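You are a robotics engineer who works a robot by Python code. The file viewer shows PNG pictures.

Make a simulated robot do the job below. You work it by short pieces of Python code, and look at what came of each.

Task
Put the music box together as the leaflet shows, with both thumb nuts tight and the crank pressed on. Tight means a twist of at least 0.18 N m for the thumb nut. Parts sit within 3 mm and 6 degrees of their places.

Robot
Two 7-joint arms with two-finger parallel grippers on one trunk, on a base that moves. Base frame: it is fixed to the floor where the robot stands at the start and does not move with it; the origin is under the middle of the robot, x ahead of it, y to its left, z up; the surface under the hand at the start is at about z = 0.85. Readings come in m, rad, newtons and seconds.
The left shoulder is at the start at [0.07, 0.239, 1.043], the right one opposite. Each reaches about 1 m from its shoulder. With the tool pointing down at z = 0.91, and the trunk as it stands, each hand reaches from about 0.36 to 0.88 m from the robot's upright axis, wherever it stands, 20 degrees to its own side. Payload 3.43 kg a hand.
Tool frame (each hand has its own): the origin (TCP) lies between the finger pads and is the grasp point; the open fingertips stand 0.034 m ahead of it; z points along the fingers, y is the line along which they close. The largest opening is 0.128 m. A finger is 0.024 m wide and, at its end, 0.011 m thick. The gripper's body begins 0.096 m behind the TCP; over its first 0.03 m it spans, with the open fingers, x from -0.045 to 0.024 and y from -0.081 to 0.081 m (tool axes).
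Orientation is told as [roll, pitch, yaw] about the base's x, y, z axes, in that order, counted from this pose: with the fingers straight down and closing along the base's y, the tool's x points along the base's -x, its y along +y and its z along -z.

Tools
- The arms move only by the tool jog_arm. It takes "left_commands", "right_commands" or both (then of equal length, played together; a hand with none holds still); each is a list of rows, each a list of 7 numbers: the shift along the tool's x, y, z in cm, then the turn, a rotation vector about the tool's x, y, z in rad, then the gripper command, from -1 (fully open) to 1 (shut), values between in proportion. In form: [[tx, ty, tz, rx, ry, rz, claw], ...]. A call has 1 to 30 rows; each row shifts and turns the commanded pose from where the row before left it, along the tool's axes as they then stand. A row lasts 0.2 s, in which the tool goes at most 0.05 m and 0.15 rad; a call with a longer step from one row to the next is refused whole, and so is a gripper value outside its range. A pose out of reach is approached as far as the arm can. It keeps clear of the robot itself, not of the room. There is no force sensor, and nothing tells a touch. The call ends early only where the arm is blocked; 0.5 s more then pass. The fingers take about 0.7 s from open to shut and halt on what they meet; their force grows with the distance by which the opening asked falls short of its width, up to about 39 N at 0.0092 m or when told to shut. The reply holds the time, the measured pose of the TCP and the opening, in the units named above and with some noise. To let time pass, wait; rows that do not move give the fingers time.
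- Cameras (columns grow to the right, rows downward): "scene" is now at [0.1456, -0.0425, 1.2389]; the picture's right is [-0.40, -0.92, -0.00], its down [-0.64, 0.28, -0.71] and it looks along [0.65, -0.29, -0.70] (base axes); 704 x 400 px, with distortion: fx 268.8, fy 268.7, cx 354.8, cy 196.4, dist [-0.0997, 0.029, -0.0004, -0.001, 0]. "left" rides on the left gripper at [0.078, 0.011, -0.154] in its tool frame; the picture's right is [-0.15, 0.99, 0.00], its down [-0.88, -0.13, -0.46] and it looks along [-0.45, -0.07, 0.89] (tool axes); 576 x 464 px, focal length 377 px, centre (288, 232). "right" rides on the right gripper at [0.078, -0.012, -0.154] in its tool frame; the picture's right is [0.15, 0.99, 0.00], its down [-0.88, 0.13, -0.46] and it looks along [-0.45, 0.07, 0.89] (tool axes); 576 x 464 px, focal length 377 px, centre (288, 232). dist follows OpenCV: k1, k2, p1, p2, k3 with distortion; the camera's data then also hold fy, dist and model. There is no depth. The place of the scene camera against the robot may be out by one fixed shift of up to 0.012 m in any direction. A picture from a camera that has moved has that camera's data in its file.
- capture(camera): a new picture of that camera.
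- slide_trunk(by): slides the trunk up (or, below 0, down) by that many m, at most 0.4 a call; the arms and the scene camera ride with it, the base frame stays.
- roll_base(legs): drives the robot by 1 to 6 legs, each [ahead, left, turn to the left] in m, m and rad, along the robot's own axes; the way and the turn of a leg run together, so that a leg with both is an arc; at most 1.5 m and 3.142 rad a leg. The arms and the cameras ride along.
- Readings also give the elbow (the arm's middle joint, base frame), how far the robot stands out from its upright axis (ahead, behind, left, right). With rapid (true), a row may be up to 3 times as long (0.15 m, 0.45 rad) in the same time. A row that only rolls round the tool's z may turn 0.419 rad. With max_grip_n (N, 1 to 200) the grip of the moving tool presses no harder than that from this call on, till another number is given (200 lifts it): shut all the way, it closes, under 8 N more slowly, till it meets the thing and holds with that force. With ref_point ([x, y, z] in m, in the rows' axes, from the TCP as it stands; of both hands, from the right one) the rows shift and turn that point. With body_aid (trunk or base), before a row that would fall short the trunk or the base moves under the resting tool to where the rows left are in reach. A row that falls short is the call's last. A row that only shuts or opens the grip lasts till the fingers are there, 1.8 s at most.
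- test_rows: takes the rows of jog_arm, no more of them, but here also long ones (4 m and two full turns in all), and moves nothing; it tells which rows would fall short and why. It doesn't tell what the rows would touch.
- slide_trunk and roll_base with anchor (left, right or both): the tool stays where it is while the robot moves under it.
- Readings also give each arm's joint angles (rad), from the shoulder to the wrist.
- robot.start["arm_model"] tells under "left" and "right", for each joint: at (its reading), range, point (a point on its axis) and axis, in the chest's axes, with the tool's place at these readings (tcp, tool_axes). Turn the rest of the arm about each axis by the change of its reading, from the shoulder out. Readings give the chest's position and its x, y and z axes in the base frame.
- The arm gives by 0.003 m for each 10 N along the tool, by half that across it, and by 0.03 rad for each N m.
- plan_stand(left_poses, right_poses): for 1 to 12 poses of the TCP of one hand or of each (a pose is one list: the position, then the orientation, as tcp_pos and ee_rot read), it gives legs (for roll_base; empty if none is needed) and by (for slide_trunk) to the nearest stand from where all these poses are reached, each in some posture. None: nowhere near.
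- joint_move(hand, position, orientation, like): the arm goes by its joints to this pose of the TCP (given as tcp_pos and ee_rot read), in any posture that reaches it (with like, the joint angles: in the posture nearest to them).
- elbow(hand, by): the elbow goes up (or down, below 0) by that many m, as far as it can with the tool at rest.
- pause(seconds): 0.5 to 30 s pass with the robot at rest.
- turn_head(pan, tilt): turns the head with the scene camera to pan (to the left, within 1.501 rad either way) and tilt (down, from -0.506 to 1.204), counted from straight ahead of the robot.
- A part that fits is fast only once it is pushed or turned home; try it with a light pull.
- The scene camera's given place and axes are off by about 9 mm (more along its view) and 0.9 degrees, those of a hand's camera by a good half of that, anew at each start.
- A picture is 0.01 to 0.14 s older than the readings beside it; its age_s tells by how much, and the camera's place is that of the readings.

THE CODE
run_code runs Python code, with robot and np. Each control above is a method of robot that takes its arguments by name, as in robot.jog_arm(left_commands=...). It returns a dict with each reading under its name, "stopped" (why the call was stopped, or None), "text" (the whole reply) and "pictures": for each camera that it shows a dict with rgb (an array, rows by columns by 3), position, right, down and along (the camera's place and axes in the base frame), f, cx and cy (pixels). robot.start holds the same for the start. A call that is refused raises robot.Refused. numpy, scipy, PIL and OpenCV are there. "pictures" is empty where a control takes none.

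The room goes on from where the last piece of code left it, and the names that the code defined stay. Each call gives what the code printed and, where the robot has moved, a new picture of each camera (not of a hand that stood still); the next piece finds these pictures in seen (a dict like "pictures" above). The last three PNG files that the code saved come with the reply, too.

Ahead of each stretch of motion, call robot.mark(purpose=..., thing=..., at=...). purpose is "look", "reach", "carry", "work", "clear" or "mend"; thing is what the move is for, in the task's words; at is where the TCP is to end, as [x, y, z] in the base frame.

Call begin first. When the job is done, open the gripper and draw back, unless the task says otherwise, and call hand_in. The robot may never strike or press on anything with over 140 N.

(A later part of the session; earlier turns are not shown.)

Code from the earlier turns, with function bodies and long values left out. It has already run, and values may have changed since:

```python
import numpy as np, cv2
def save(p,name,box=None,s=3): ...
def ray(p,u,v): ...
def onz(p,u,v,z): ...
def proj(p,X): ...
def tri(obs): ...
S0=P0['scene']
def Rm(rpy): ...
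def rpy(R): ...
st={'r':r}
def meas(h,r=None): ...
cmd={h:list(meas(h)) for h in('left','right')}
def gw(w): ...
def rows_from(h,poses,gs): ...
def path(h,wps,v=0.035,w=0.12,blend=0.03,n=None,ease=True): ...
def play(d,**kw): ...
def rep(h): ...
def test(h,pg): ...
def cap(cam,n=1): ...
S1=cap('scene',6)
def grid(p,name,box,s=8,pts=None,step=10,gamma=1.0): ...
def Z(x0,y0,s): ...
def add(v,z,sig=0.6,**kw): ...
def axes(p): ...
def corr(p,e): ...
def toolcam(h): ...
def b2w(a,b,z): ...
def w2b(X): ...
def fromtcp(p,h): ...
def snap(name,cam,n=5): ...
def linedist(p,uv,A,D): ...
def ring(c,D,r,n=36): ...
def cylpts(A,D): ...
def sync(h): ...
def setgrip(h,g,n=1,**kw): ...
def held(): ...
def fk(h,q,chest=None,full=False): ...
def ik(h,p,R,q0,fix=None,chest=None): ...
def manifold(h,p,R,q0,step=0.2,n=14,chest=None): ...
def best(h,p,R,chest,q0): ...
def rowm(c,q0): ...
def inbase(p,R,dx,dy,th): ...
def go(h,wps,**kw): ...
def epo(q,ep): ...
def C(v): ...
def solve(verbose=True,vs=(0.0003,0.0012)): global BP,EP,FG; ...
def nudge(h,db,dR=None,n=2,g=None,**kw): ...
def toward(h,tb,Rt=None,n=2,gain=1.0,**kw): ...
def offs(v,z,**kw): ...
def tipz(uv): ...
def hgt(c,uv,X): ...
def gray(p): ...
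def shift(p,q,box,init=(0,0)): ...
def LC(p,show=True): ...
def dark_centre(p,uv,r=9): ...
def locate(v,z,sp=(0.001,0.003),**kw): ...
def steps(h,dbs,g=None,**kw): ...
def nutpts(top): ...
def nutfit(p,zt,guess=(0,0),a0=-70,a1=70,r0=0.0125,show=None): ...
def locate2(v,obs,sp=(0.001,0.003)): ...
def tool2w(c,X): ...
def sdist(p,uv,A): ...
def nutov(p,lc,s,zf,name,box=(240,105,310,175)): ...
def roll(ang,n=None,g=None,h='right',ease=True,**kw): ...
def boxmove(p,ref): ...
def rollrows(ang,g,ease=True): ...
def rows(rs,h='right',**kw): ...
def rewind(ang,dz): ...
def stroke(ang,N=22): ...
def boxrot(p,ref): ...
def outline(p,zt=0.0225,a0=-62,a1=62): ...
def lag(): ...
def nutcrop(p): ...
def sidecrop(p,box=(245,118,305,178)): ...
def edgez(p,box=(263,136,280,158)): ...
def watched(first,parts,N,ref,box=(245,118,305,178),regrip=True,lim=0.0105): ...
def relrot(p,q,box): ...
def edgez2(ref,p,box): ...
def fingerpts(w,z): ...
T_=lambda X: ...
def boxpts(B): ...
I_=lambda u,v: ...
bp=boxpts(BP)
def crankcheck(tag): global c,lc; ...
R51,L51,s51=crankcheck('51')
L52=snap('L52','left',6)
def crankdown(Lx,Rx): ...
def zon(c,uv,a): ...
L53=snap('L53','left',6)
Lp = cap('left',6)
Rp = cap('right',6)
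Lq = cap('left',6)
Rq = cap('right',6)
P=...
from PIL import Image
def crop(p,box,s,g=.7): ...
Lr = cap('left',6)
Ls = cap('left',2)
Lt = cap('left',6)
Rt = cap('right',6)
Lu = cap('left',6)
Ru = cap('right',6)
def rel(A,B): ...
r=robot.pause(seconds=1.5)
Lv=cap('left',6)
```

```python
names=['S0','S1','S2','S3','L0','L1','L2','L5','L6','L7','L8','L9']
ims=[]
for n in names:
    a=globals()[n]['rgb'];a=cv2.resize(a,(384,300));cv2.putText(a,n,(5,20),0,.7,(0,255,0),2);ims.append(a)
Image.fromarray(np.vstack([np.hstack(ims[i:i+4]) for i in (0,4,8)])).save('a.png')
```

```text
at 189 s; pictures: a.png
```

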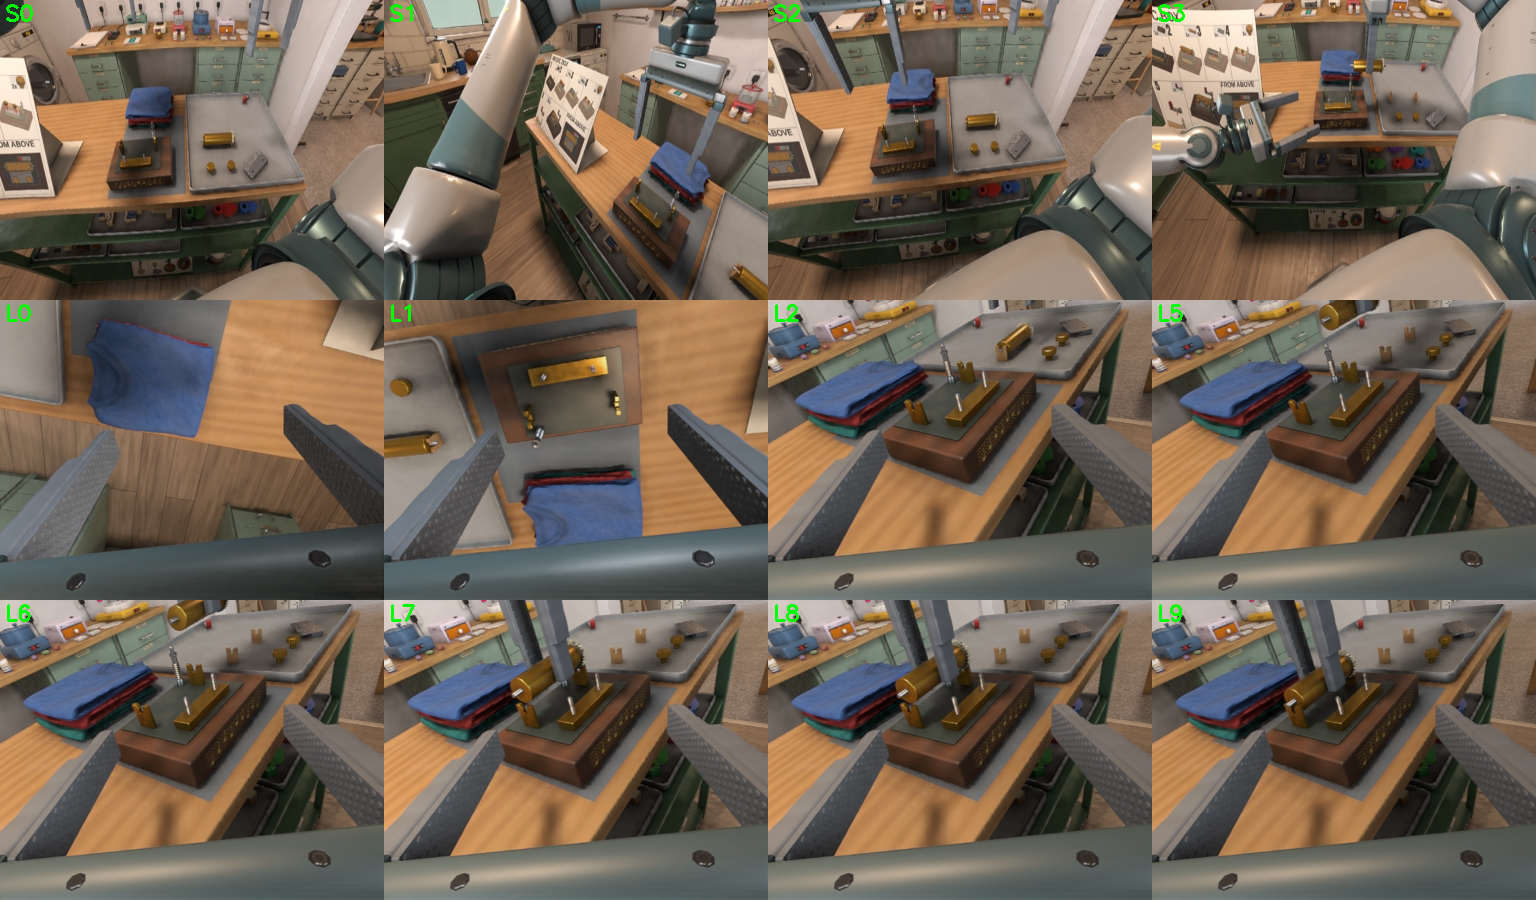

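```python
Sx=cap('scene',12)
a=crop(Sx,(0,10,240,190),6,.9)
Image.fromarray(a).save('a.png')
ims=[]
for n in ['R45','R46','R48','R49']:
    b=cv2.resize(globals()[n]['rgb'],None,fx=1.3,fy=1.3);cv2.putText(b,n,(5,20),0,.7,(0,255,0),2);ims.append(b)
Image.fromarray(np.vstack([np.hstack(ims[:2]),np.hstack(ims[2:])])).save('b.png')
c=np.hstack([crop(S0,(0,70,160,270),4,.9),crop(S1,(270,90,430,240),4*200/150,.9)[:800]])
Image.fromarray(c).save('c.png')
```

```text
at 189 s; pictures: a.png, b.png, c.png
```

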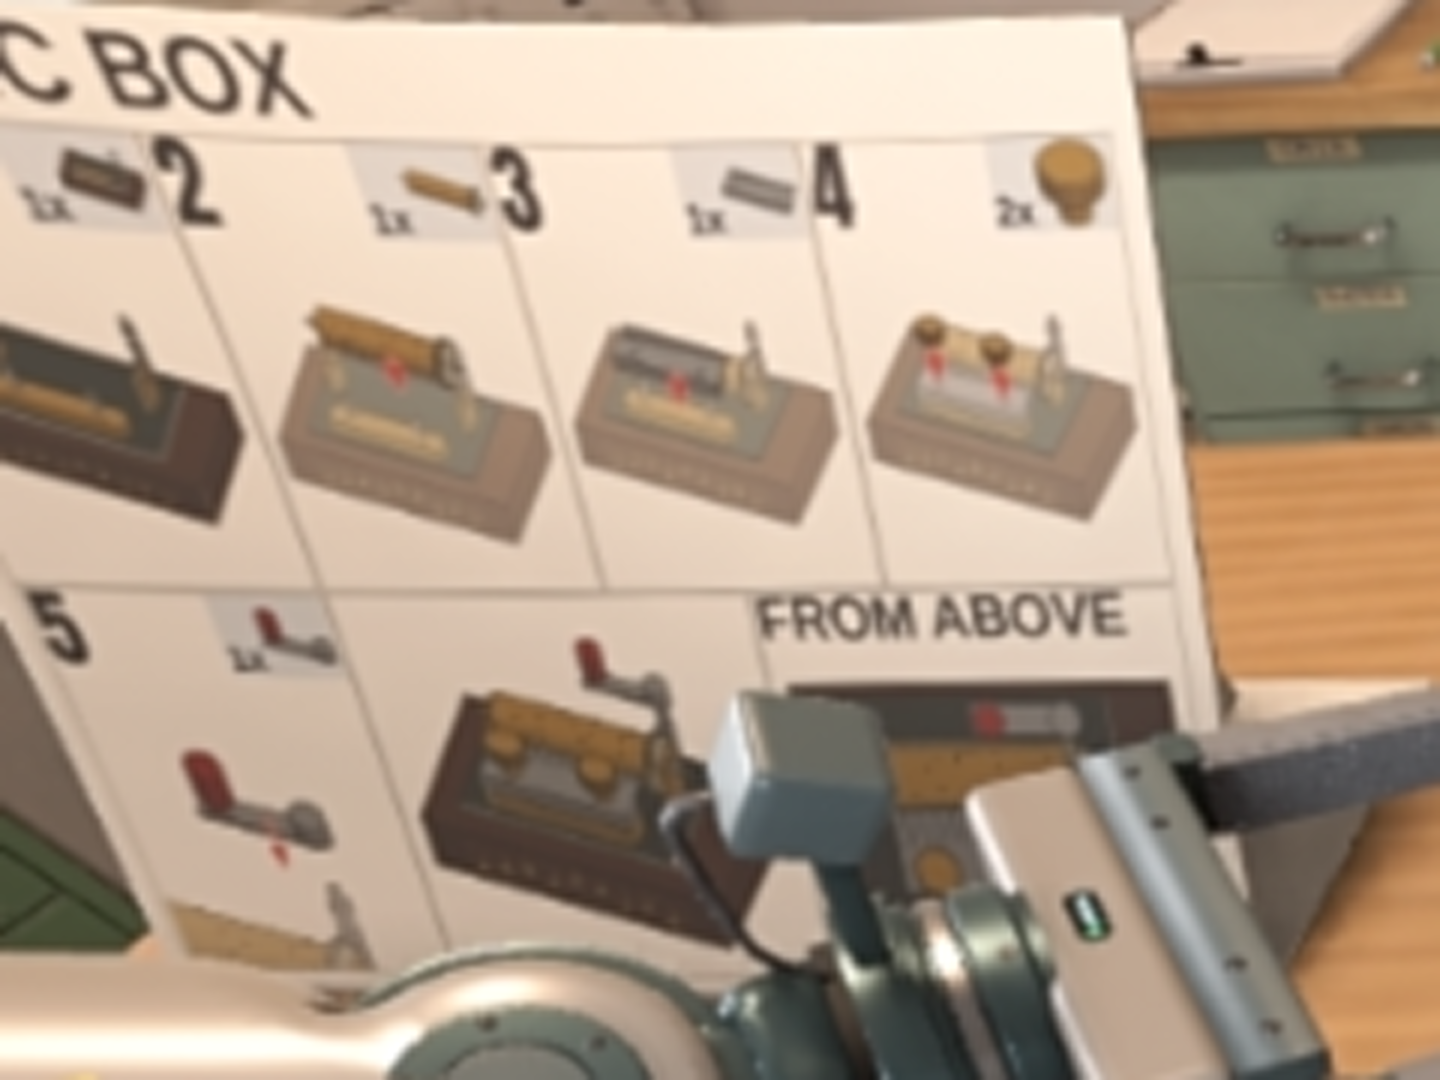

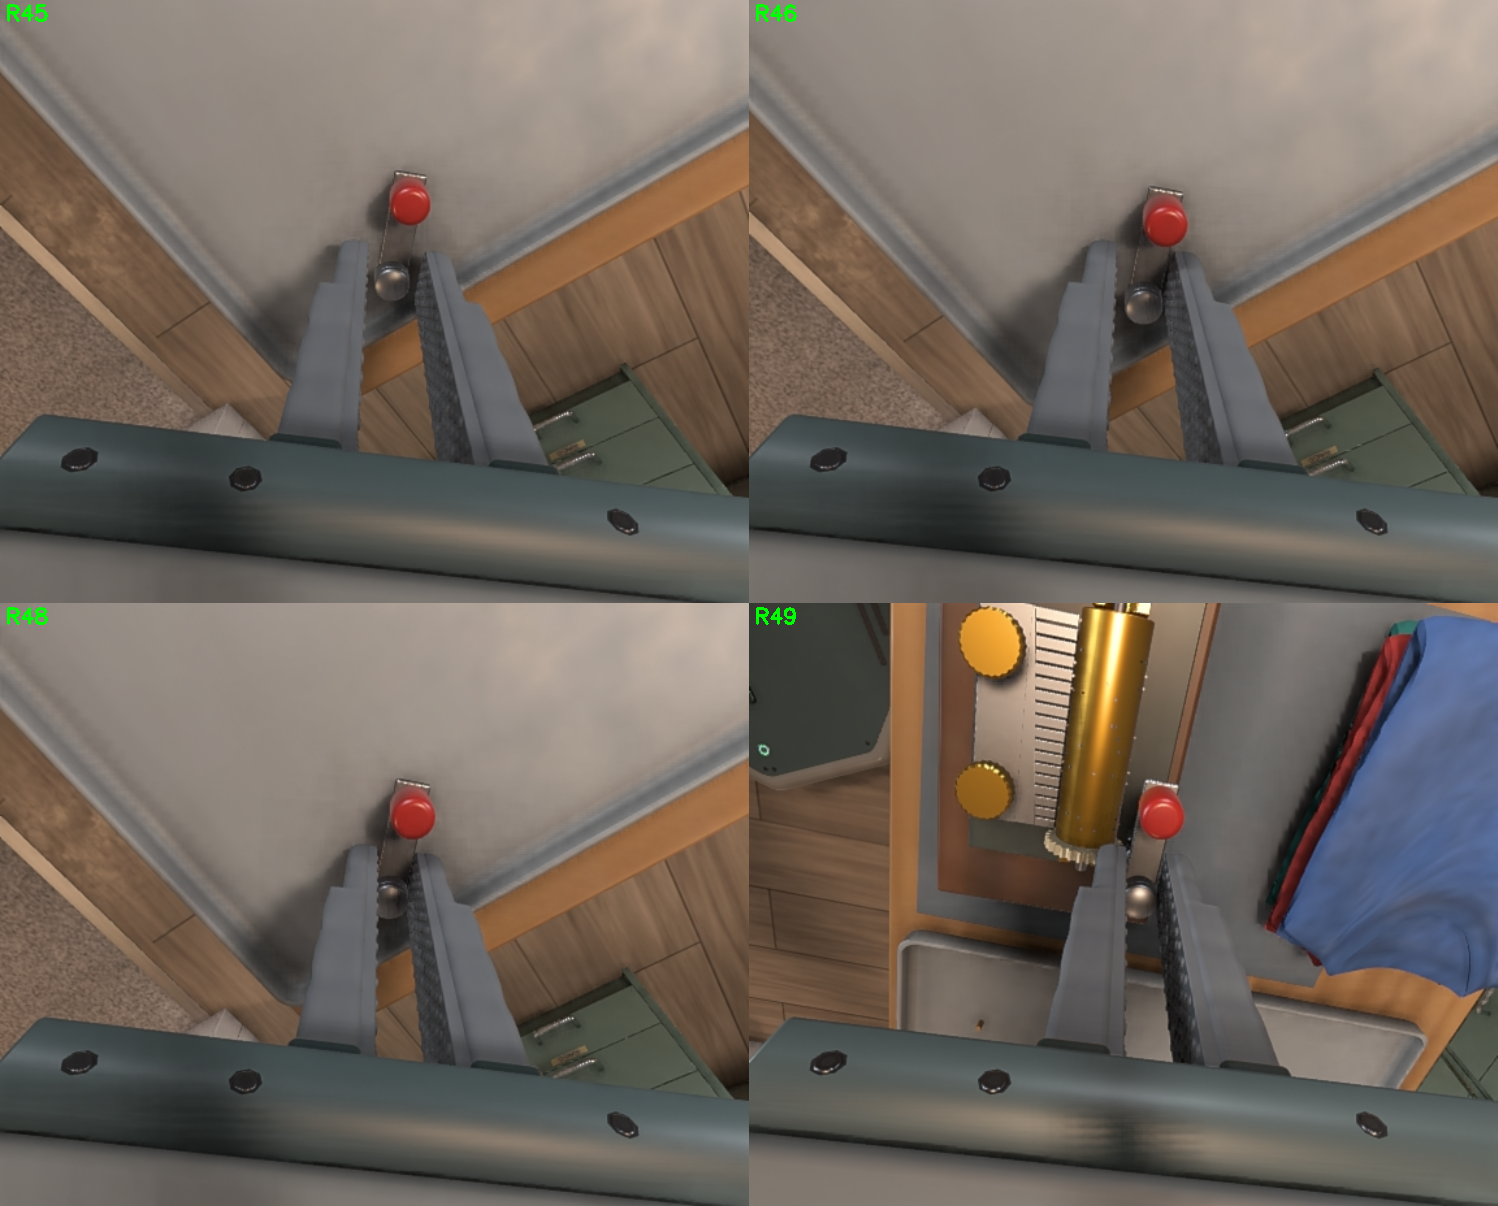

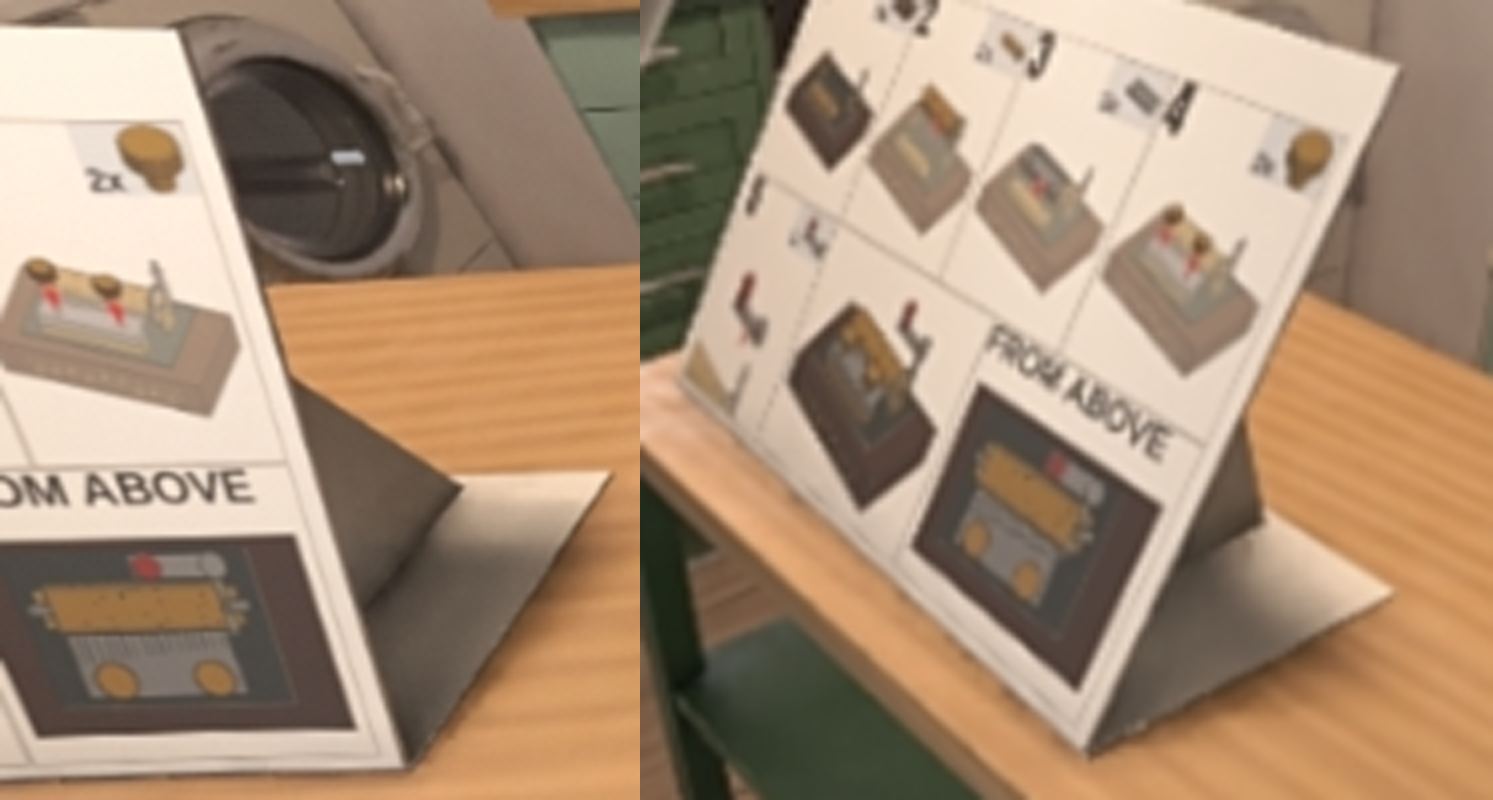

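```python
p,R=cmd['right']
tgt=p+b2w(0,-0.007,0.0215)-b2w(0,0,0)
pg=path('right',[(tgt,R,gw(0.026))],n=4)
print(test('right',pg))
low=tgt-np.array([0,0,0.036])
print(test('right',path('right',[(tgt,R,gw(0.026)),(low,R,None)])))
robot.mark(purpose='mend',thing='crank',at=[float(x) for x in tgt])
setgrip('right',gw(0.026))
go('right',[(tgt,R,None)],n=4)
Lw=cap('left',8);Rw=snap('R60','right',6)
print('knob vs seat',shift(Lt,Lw,P['knob'])[0]-np.mean([shift(Lt,Lw,P[k])[0] for k in ('gear','cloth')],0))
grid(Lw,'b.png',(200,35,300,125),11,gamma=.7)
grid(Rw,'a.png',(200,100,400,280),5,gamma=.8)
```

```text
every row is in reach
every row is in reach
right t 189.6 pos [ 0.5167 -0.066   0.9826] rpy [-0.002 -0.003 -1.851] w 0.0259 err mm [-0.5  0.8 -0.5] rot err [-0.0023  0.0028  0.0027] q [-0.721, 2.428, 0.822, 1.827, -1.002, 1.337, -0.386]
right t 190.8 pos [ 0.516  -0.0728  1.0045] rpy [-0.002  0.    -1.853] w 0.0259 err mm [ 1.   0.7 -0.1] rot err [0.0006 0.0019 0.0007] q [-0.7, 2.412, 0.846, 1.806, -0.986, 1.391, -0.403]
knob vs seat [1.2015 6.1508]
at 191 s; pictures: scene, right, b.png, a.png
```

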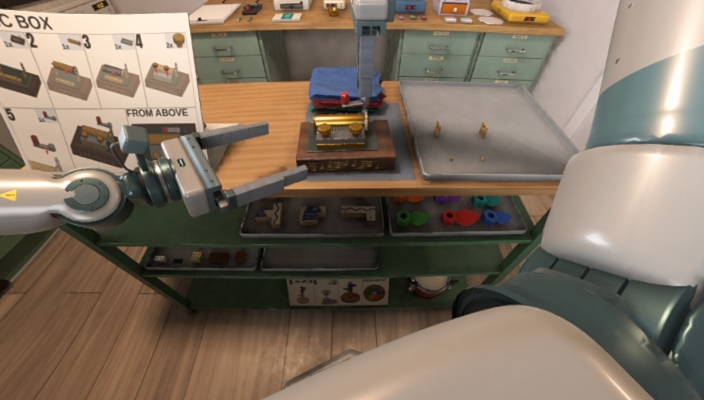

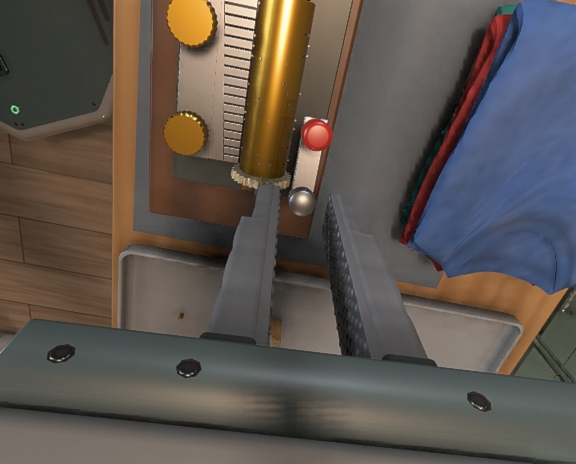

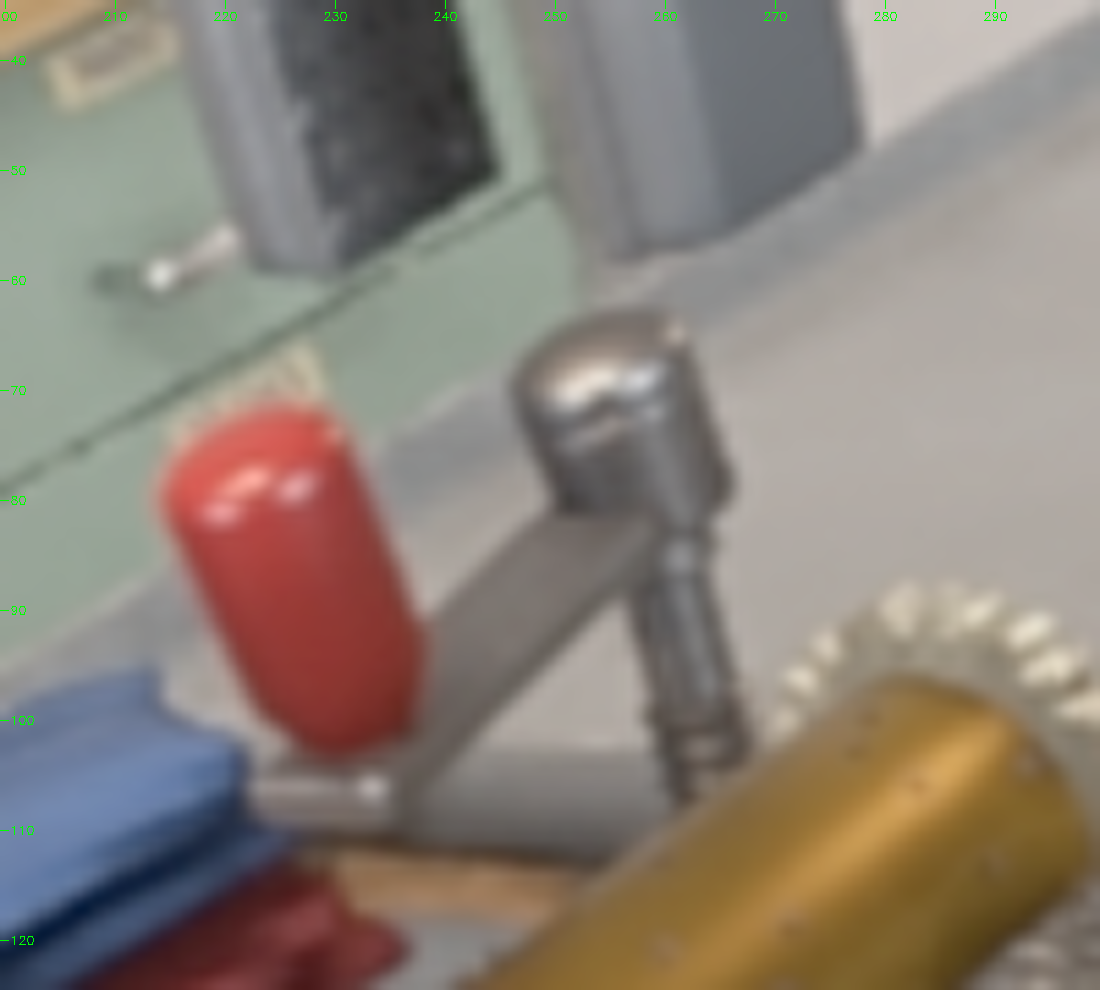

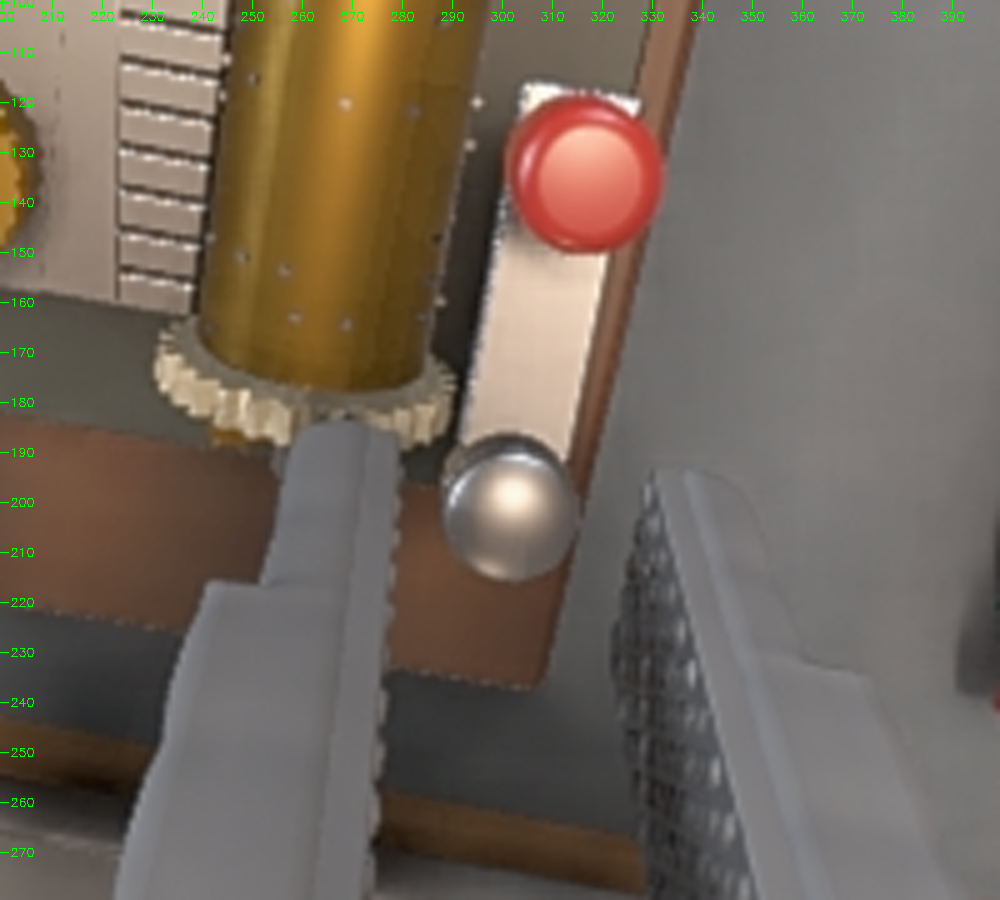

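```python
print(bp)
Lc=LC(Lw)
sh=(0.0744,-0.0533)
for z in (0.9445,0.954,0.958,0.960): print(z,proj(Lc,b2w(*sh,z)),proj(C('R60'),b2w(*sh,z)))
```

```text
{'tFL': array([0.4538, 0.0933, 0.8909]), 'tFR': array([ 0.3932, -0.0943,  0.8909]), 'tBL': array([0.5747, 0.0543, 0.8909]), 'tBR': array([ 0.5141, -0.1334,  0.8909]), 'pFL': array([0.4644, 0.0677, 0.8941]), 'pFR': array([ 0.4205, -0.0683,  0.8941]), 'pBL': array([0.5623, 0.036 , 0.8941]), 'pBR': array([ 0.5184, -0.1   ,  0.8941]), 'bFL': array([0.465 , 0.0466, 0.9062]), 'bFR': array([ 0.4357, -0.0442,  0.9062]), 'bBL': array([0.4856, 0.04  , 0.9062]), 'bBR': array([ 0.4562, -0.0509,  0.9062]), 'gFL': array([0.4538, 0.0933, 0.854 ]), 'gFR': array([ 0.3932, -0.0943,  0.854 ]), 'gBL': array([0.5747, 0.0543, 0.854 ]), 'gBR': array([ 0.5141, -0.1334,  0.854 ]), 'sL': array([0.4696, 0.0266, 0.9282]), 'sR': array([ 0.4512, -0.0302,  0.9282]), 'sL0': array([0.4696, 0.0266, 0.9062]), 'sR0': array([ 0.4512, -0.0302,  0.9062]), 'uLF': array([0.5138, 0.0373, 0.9264]), 'uLB': array([0.5313, 0.0316, 0.9264]), 'uLM': array([0.5225, 0.0345, 0.9158]), 'uRF': array([ 0.479 , -0.0705,  0.9264]), 'uRB': array([ 0.4965, -0.0761,  0.9264]), 'uRM': array([ 0.4878, -0.0733,  0.9158]), 'shaft': array([ 0.5148, -0.0753,  0.954 ]), 'shaft0': array([ 0.5148, -0.0753,  0.8941]), 'nL': array([0.4696, 0.0266, 0.9396]), 'nR': array([ 0.4512, -0.0302,  0.9396]), 'collar': array([ 0.5148, -0.0753,  0.9448])}
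left shift [0.5795 0.0901] 0.997
0.9445 [259.3169  82.5272] [299.1507 196.112 ]
0.954 [256.6153  72.1106] [299.435  202.0082]
0.958 [255.45   67.617] [299.5613 204.6257]
0.96 [254.8609  65.3456] [299.6259 205.9663]
at 191 s; pictures: none, as the robot has not moved
```

```python
robot.mark(purpose='work',thing='crank',at=[0.515,-0.0745,0.993])
setgrip('right',1.0)
steps('right',[(0,0,-0.004),(0,0,-0.004),(0,0,-0.003),(0,-0.0005,-0.003),(0,-0.0005,-0.003),(0,0,-0.003),(0,0,-0.0025),(0,0,-0.002),(0,0,0)])
print(meas('right')[0],cmd['right'][0])
Lx1=cap('left',5);Rx1=cap('right',3)
def knobrel(X):
    ref=np.mean([shift(Lt,X,P[k])[0] for k in ('gear','cloth')],0)
    print('knob vs seat',shift(Lt,X,P['knob'])[0]-ref,'ref',ref)
knobrel(Lx1)
grid(Lx1,'b.png',(200,35,300,125),11,gamma=.7)
```

```text
right t 191.4 pos [ 0.5162 -0.0729  1.0046] rpy [-0.004  0.    -1.853] w 0.0001 err mm [ 1.2  0.6 -0. ] rot err [0.0011 0.0038 0.0007] q [-0.702, 2.412, 0.846, 1.805, -0.986, 1.393, -0.405]
right t 193.3 pos [ 0.5137 -0.0727  0.9953] rpy [ 0.011  0.    -1.854] w 0.0001 err mm [-1.   1.8 15.2] rot err [-0.0031 -0.0106 -0.0003] q [-0.709, 2.41, 0.833, 1.824, -1.007, 1.361, -0.393]
   box frame [ 0.0725 -0.0511  0.9953]
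[ 0.5137 -0.0727  0.9953] [ 0.5147 -0.0745  0.9801]
knob vs seat [-0.4676  0.199 ] ref [-0.4181  0.3845]
at 193 s; pictures: scene, right, b.png
```

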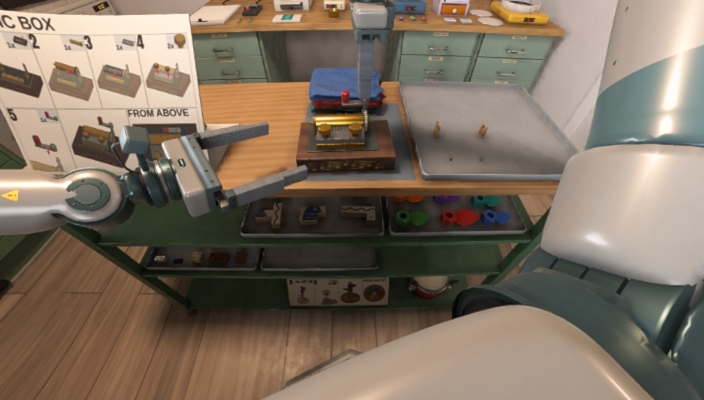

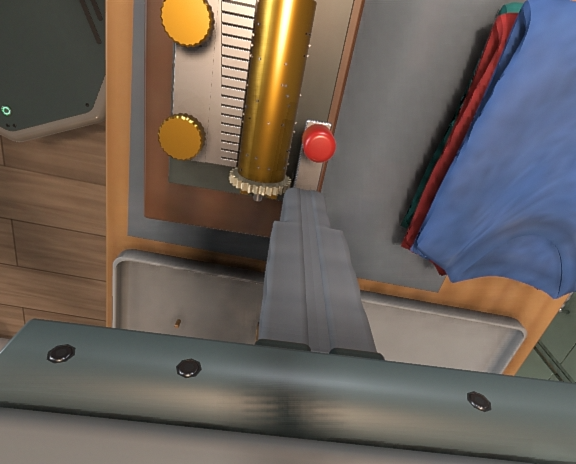

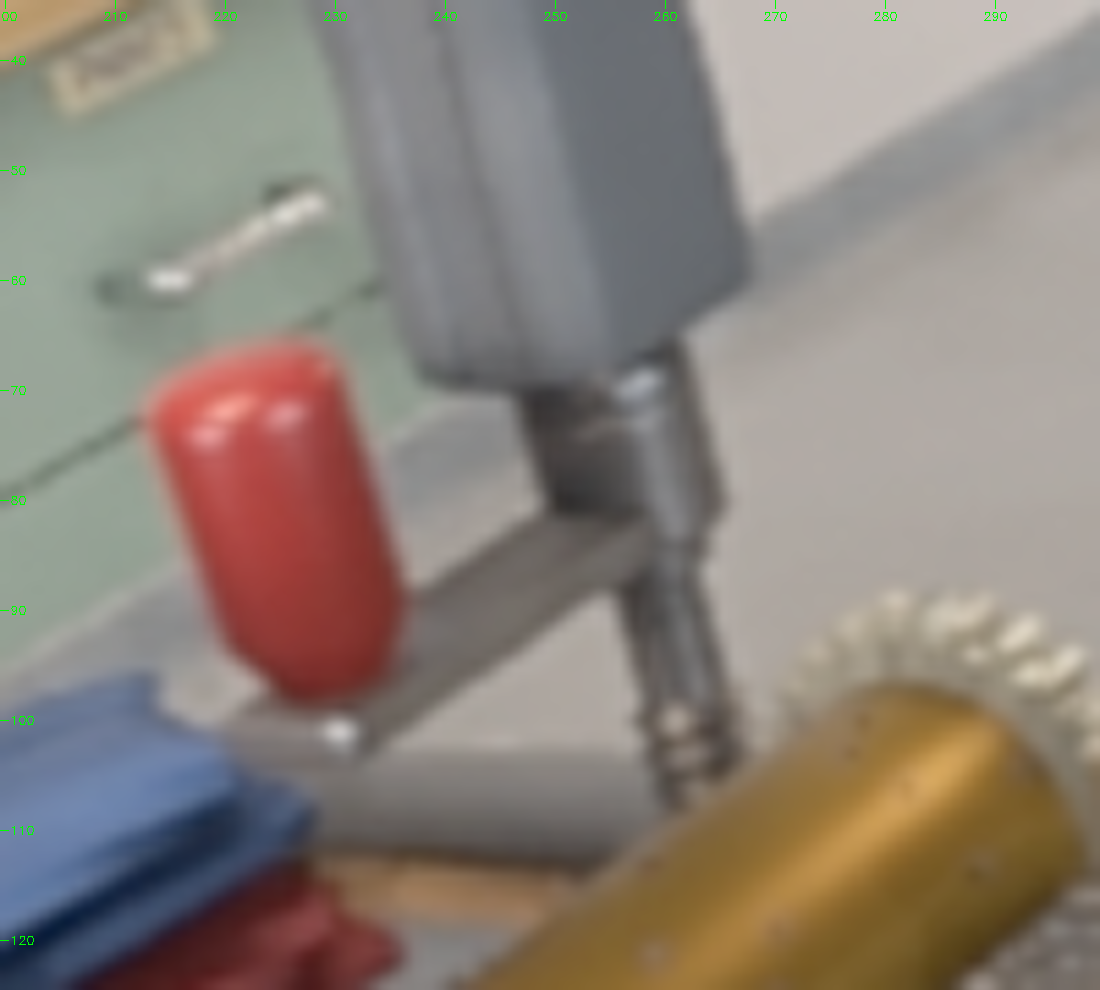

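```python
robot.mark(purpose='work',thing='crank',at=[0.515,-0.0745,0.994])
steps('right',[(0,0,-0.002),(0,0,-0.002),(0,0,-0.002),(0,0,0),(0,0,0)])
Lx2=cap('left',3);knobrel(Lx2)
robot.mark(purpose='clear',thing='crank',at=[0.515,-0.0745,1.008])
steps('right',[(0,0,0.005),(0,0,0.007),(0,0,0.008),(0,0,0.008),(0,0,0.006)])
Lx3=cap('left',8);Rx3=snap('R61','right',6);knobrel(Lx3)
grid(Lx2,'a.png',(200,35,300,125),11,gamma=.7)
grid(Lx3,'b.png',(200,35,300,125),11,gamma=.7)
```

```text
right t 194.4 pos [ 0.5135 -0.0725  0.9952] rpy [ 0.016 -0.001 -1.857] w 0.0001 err mm [-1.2  2.  21.1] rot err [-0.0055 -0.0151 -0.0033] q [-0.71, 2.412, 0.831, 1.822, -1.011, 1.36, -0.393]
   box frame [ 0.0723 -0.051   0.9952]
knob vs seat [-0.5611  0.2342] ref [-0.8792  0.8503]
right t 195.9 pos [ 0.5143 -0.073   1.0101] rpy [-0.004  0.    -1.854] w 0.0001 err mm [-0.4  1.5  2. ] rot err [ 0.0011  0.0038 -0.0003] q [-0.686, 2.419, 0.836, 1.801, -0.974, 1.393, -0.414]
   box frame [ 0.0732 -0.0512  1.0101]
knob vs seat [-0.5089 -0.1111] ref [0.1914 0.4943]
at 196 s; pictures: scene, right, a.png, b.png
```

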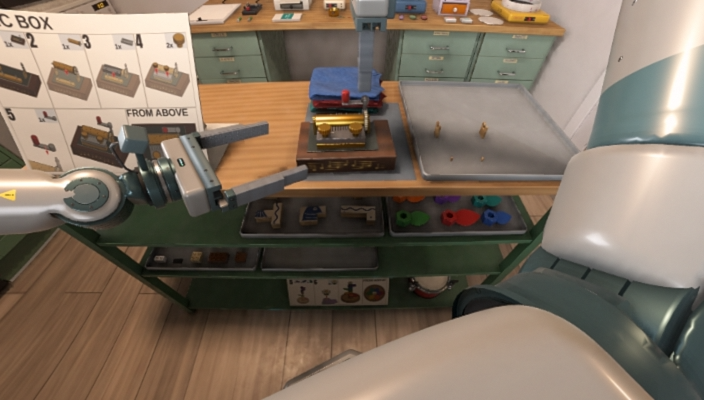

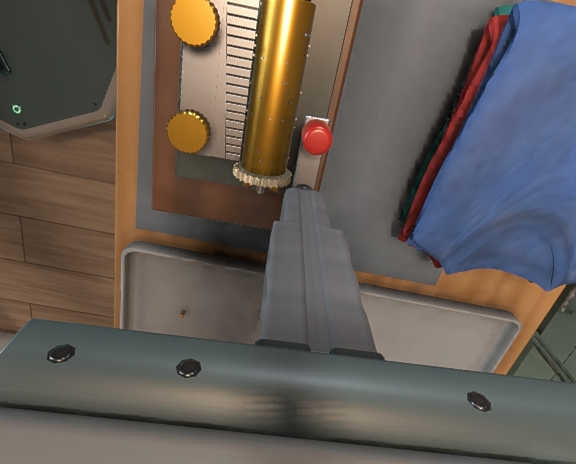

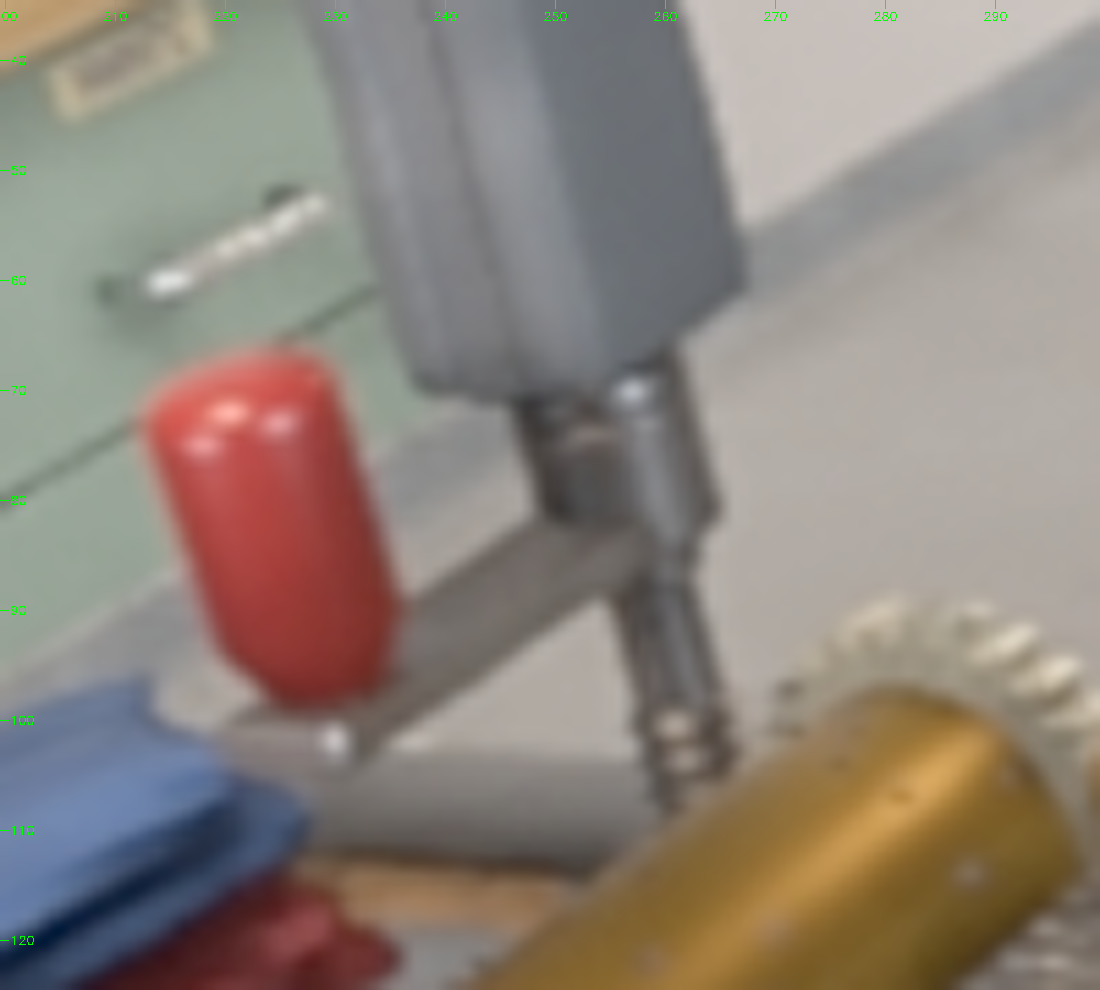

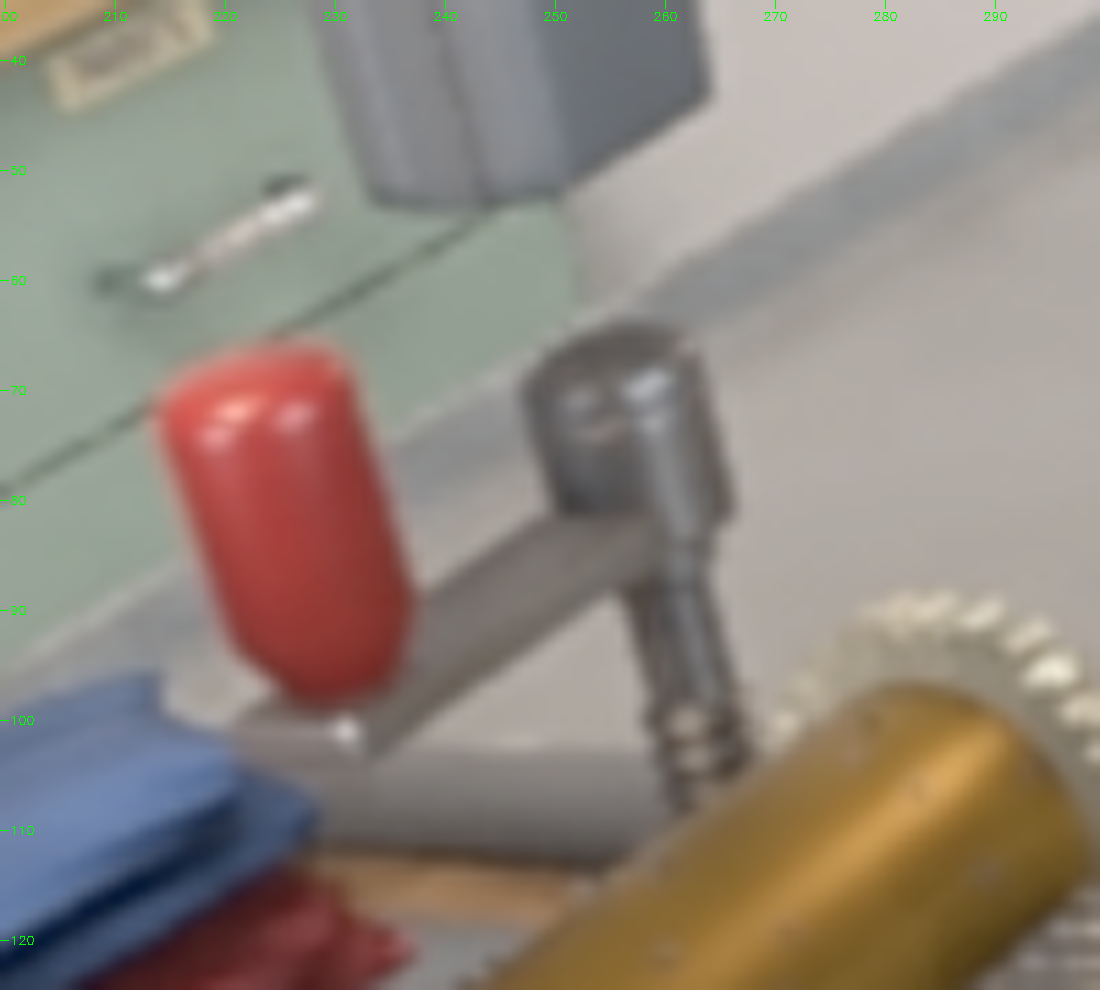

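```python
r=robot.pause(seconds=3);st['r']=r;rep('right')
Lx4=cap('left',10);Rx4=snap('R62','right',8);knobrel(Lx4)
print('vs 3 s ago: left',rel(Lx3,Lx4)[0],' right knob',shift(Rx3,Rx4,(300,115,335,155))[0]-shift(Rx3,Rx4,(165,108,212,155))[0])
def red(p,box):
    a=p['rgb'][box[1]:box[3],box[0]:box[2]].astype(float);a=cv2.resize(a,None,fx=6,fy=6,interpolation=cv2.INTER_CUBIC)
    m=((a[...,0]-a[...,1])>55)&(a[...,0]>1.45*a[...,1])
    n,lab,s,c=cv2.connectedComponentsWithStats(m.astype(np.uint8));i=1+np.argmax(s[1:,4])
    return (c[i]+.5)/6-.5+box[:2],s[i,2:4]/6
def gold(p,box):
    a=p['rgb'][box[1]:box[3],box[0]:box[2]].astype(float);a=cv2.resize(a,None,fx=6,fy=6,interpolation=cv2.INTER_CUBIC)
    m=(a[...,0]>2.0*a[...,2])&(a[...,1]>1.6*a[...,2])
    n,lab,s,c=cv2.connectedComponentsWithStats(m.astype(np.uint8));i=1+np.argmax(s[1:,4])
    return (c[i]+.5)/6-.5+box[:2],s[i,2:4]/6
for nm,p in (('Rp',Rp),('Rq',Rq),('Rt',Rt),('Ru',Ru),('Rw',Rw),('Rx1',Rx1),('Rx3',Rx3),('Rx4',Rx4)):
    k,ks=red(p,(290,105,345,195));g,gs=gold(p,(135,100,215,190))
    K=w2b(onz(p,*k,0.962));G=w2b(onz(p,*g,0.938))
    print(nm,np.round(k,1),np.round(g,1),'knob - nut (a,b) mm',np.round((K-G)[:2]*1000,2))
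grid(Rx4,'a.png',(160,60,400,260),5,gamma=.8)
```

```text
right t 198.9 pos [ 0.5153 -0.0734  1.0081] rpy [-0.003  0.    -1.853] w 0.0001 err mm [ 0.6  1.1 -0. ] rot err [0.0008 0.0029 0.0007] q [-0.688, 2.419, 0.834, 1.801, -0.974, 1.391, -0.412]
knob vs seat [-0.4715 -0.3175] ref [0.137  0.1269]
vs 3 s ago: left [ 0.07 -0.13]  right knob [ 0.3526 -0.0111]
Rp [316.3 161.6] [171.7 152.4] knob - nut (a,b) mm [73.11 15.04]
Rq [316.1 162.9] [171.8 153.3] knob - nut (a,b) mm [73.51 15.09]
Rt [316.  162.9] [172.4 153.9] knob - nut (a,b) mm [73.15 15.6 ]
Ru [316.  162.8] [173.  153.2] knob - nut (a,b) mm [73.07 15.12]
Rw [316.7 134.7] [184.5 133.4] knob - nut (a,b) mm [72.87 17.87]
Rx1 [318.5 143.1] [180.3 136.9] knob - nut (a,b) mm [72.83 15.31]
Rx3 [316.7 137.2] [187.4 131.6] knob - nut (a,b) mm [73.49 15.55]
Rx4 [316.4 137.5] [186.9 131.9] knob - nut (a,b) mm [72.97 15.53]
at 199 s; pictures: scene, a.png
```

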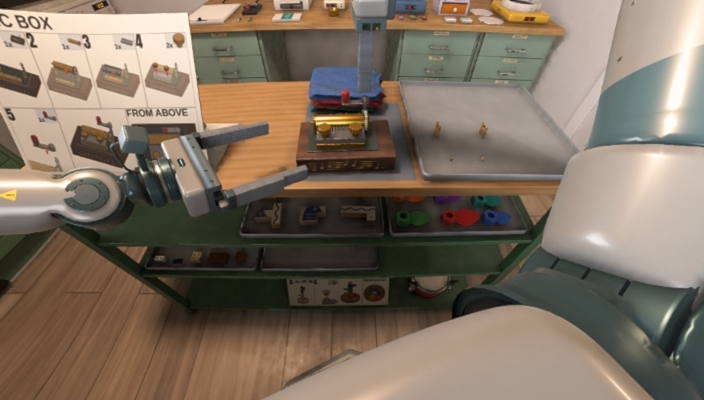

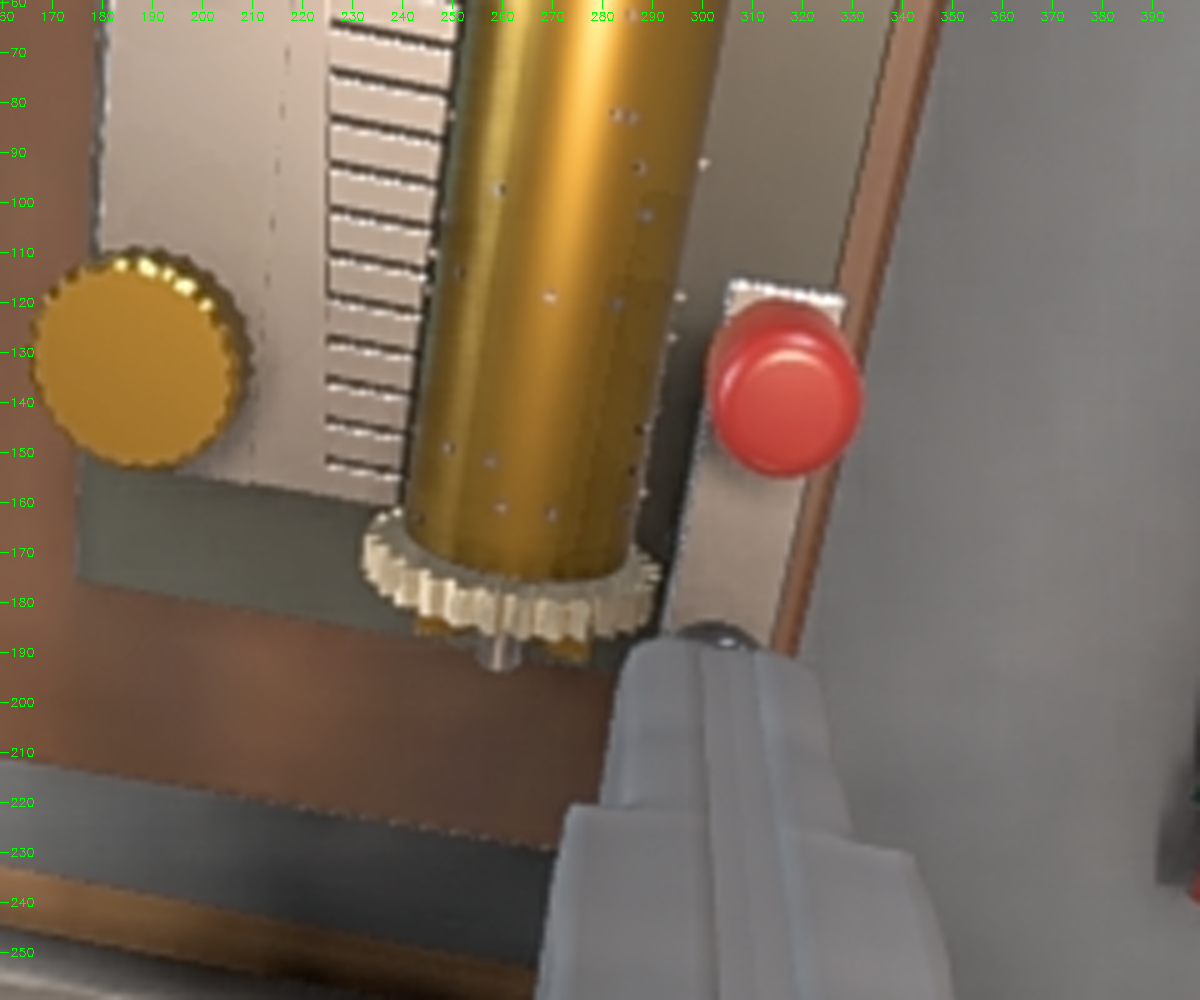

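```python
p,R=cmd['right'];print(w2b(meas('right')[0]),w2b(p))
tgt=np.array([p[0],p[1],0.9835])
robot.mark(purpose='reach',thing='crank',at=[float(x) for x in tgt])
setgrip('right',gw(0.026))
go('right',[(tgt,R,None)],n=4)
Ly0=cap('left',4);knobrel(Ly0)
setgrip('right',1.0,max_grip_n=14)
Ly1=cap('left',6);Ry1=cap('right',4);knobrel(Ly1)
robot.mark(purpose='work',thing='crank',at=[float(p[0]),float(p[1]),0.987])
steps('right',[(0,0,0.0018),(0,0,0.0016),(0,0,0),(0,0,0),(0,0,0)])
Ly2=cap('left',8);Ry2=cap('right',4);knobrel(Ly2)
print('knob, finger, ref since the grip',rel(Ly1,Ly2))
print('in hand',shift(Ry1,Ry2,(300,135,335,172))[0])
grid(Ly2,'b.png',(200,35,300,125),11,gamma=.7)
```

```text
[ 0.0742 -0.0513  1.0081] [ 0.074  -0.0525  1.0081]
right t 199.4 pos [ 0.5155 -0.0734  1.0081] rpy [-0.005  0.    -1.853] w 0.0259 err mm [ 0.8  1.1 -0. ] rot err [0.0014 0.0048 0.0007] q [-0.689, 2.419, 0.834, 1.799, -0.972, 1.391, -0.414]
right t 200.7 pos [ 0.5139 -0.0738  0.9827] rpy [-0.002  0.    -1.852] w 0.0259 err mm [-0.8  0.7 -0.8] rot err [0.0006 0.0019 0.0017] q [-0.723, 2.405, 0.831, 1.834, -1.012, 1.353, -0.389]
knob vs seat [ 0.2564 -0.1829] ref [ 0.0936 -0.0348]
right t 201.9 pos [ 0.5149 -0.0737  0.9838] rpy [ 0.003  0.    -1.854] w 0.0156 err mm [0.2 0.8 0.3] rot err [-0.0008 -0.0029 -0.0003] q [-0.721, 2.405, 0.829, 1.838, -1.018, 1.347, -0.386]
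knob vs seat [ 0.1437 -0.1305] ref [ 0.1183 -0.1421]
right t 203.0 pos [ 0.5147 -0.0746  0.9835] rpy [ 0.    -0.001 -1.854] w 0.0157 err mm [-0.  -0.1 -3.4] rot err [-0.001   0.0003 -0.0003] q [-0.717, 2.405, 0.829, 1.84, -1.016, 1.349, -0.386]
   box frame [ 0.074  -0.0526  0.9835]
knob vs seat [ 0.2556 -0.3773] ref [ 0.4785 -0.433 ]
knob, finger, ref since the grip (array([ 0.14, -0.22], dtype=float32), array([-0.07, -0.54], dtype=float32), array([ 0.34, -0.31], dtype=float32))
in hand [-0.1414 -0.3945]
at 203 s; pictures: scene, right, b.png
```

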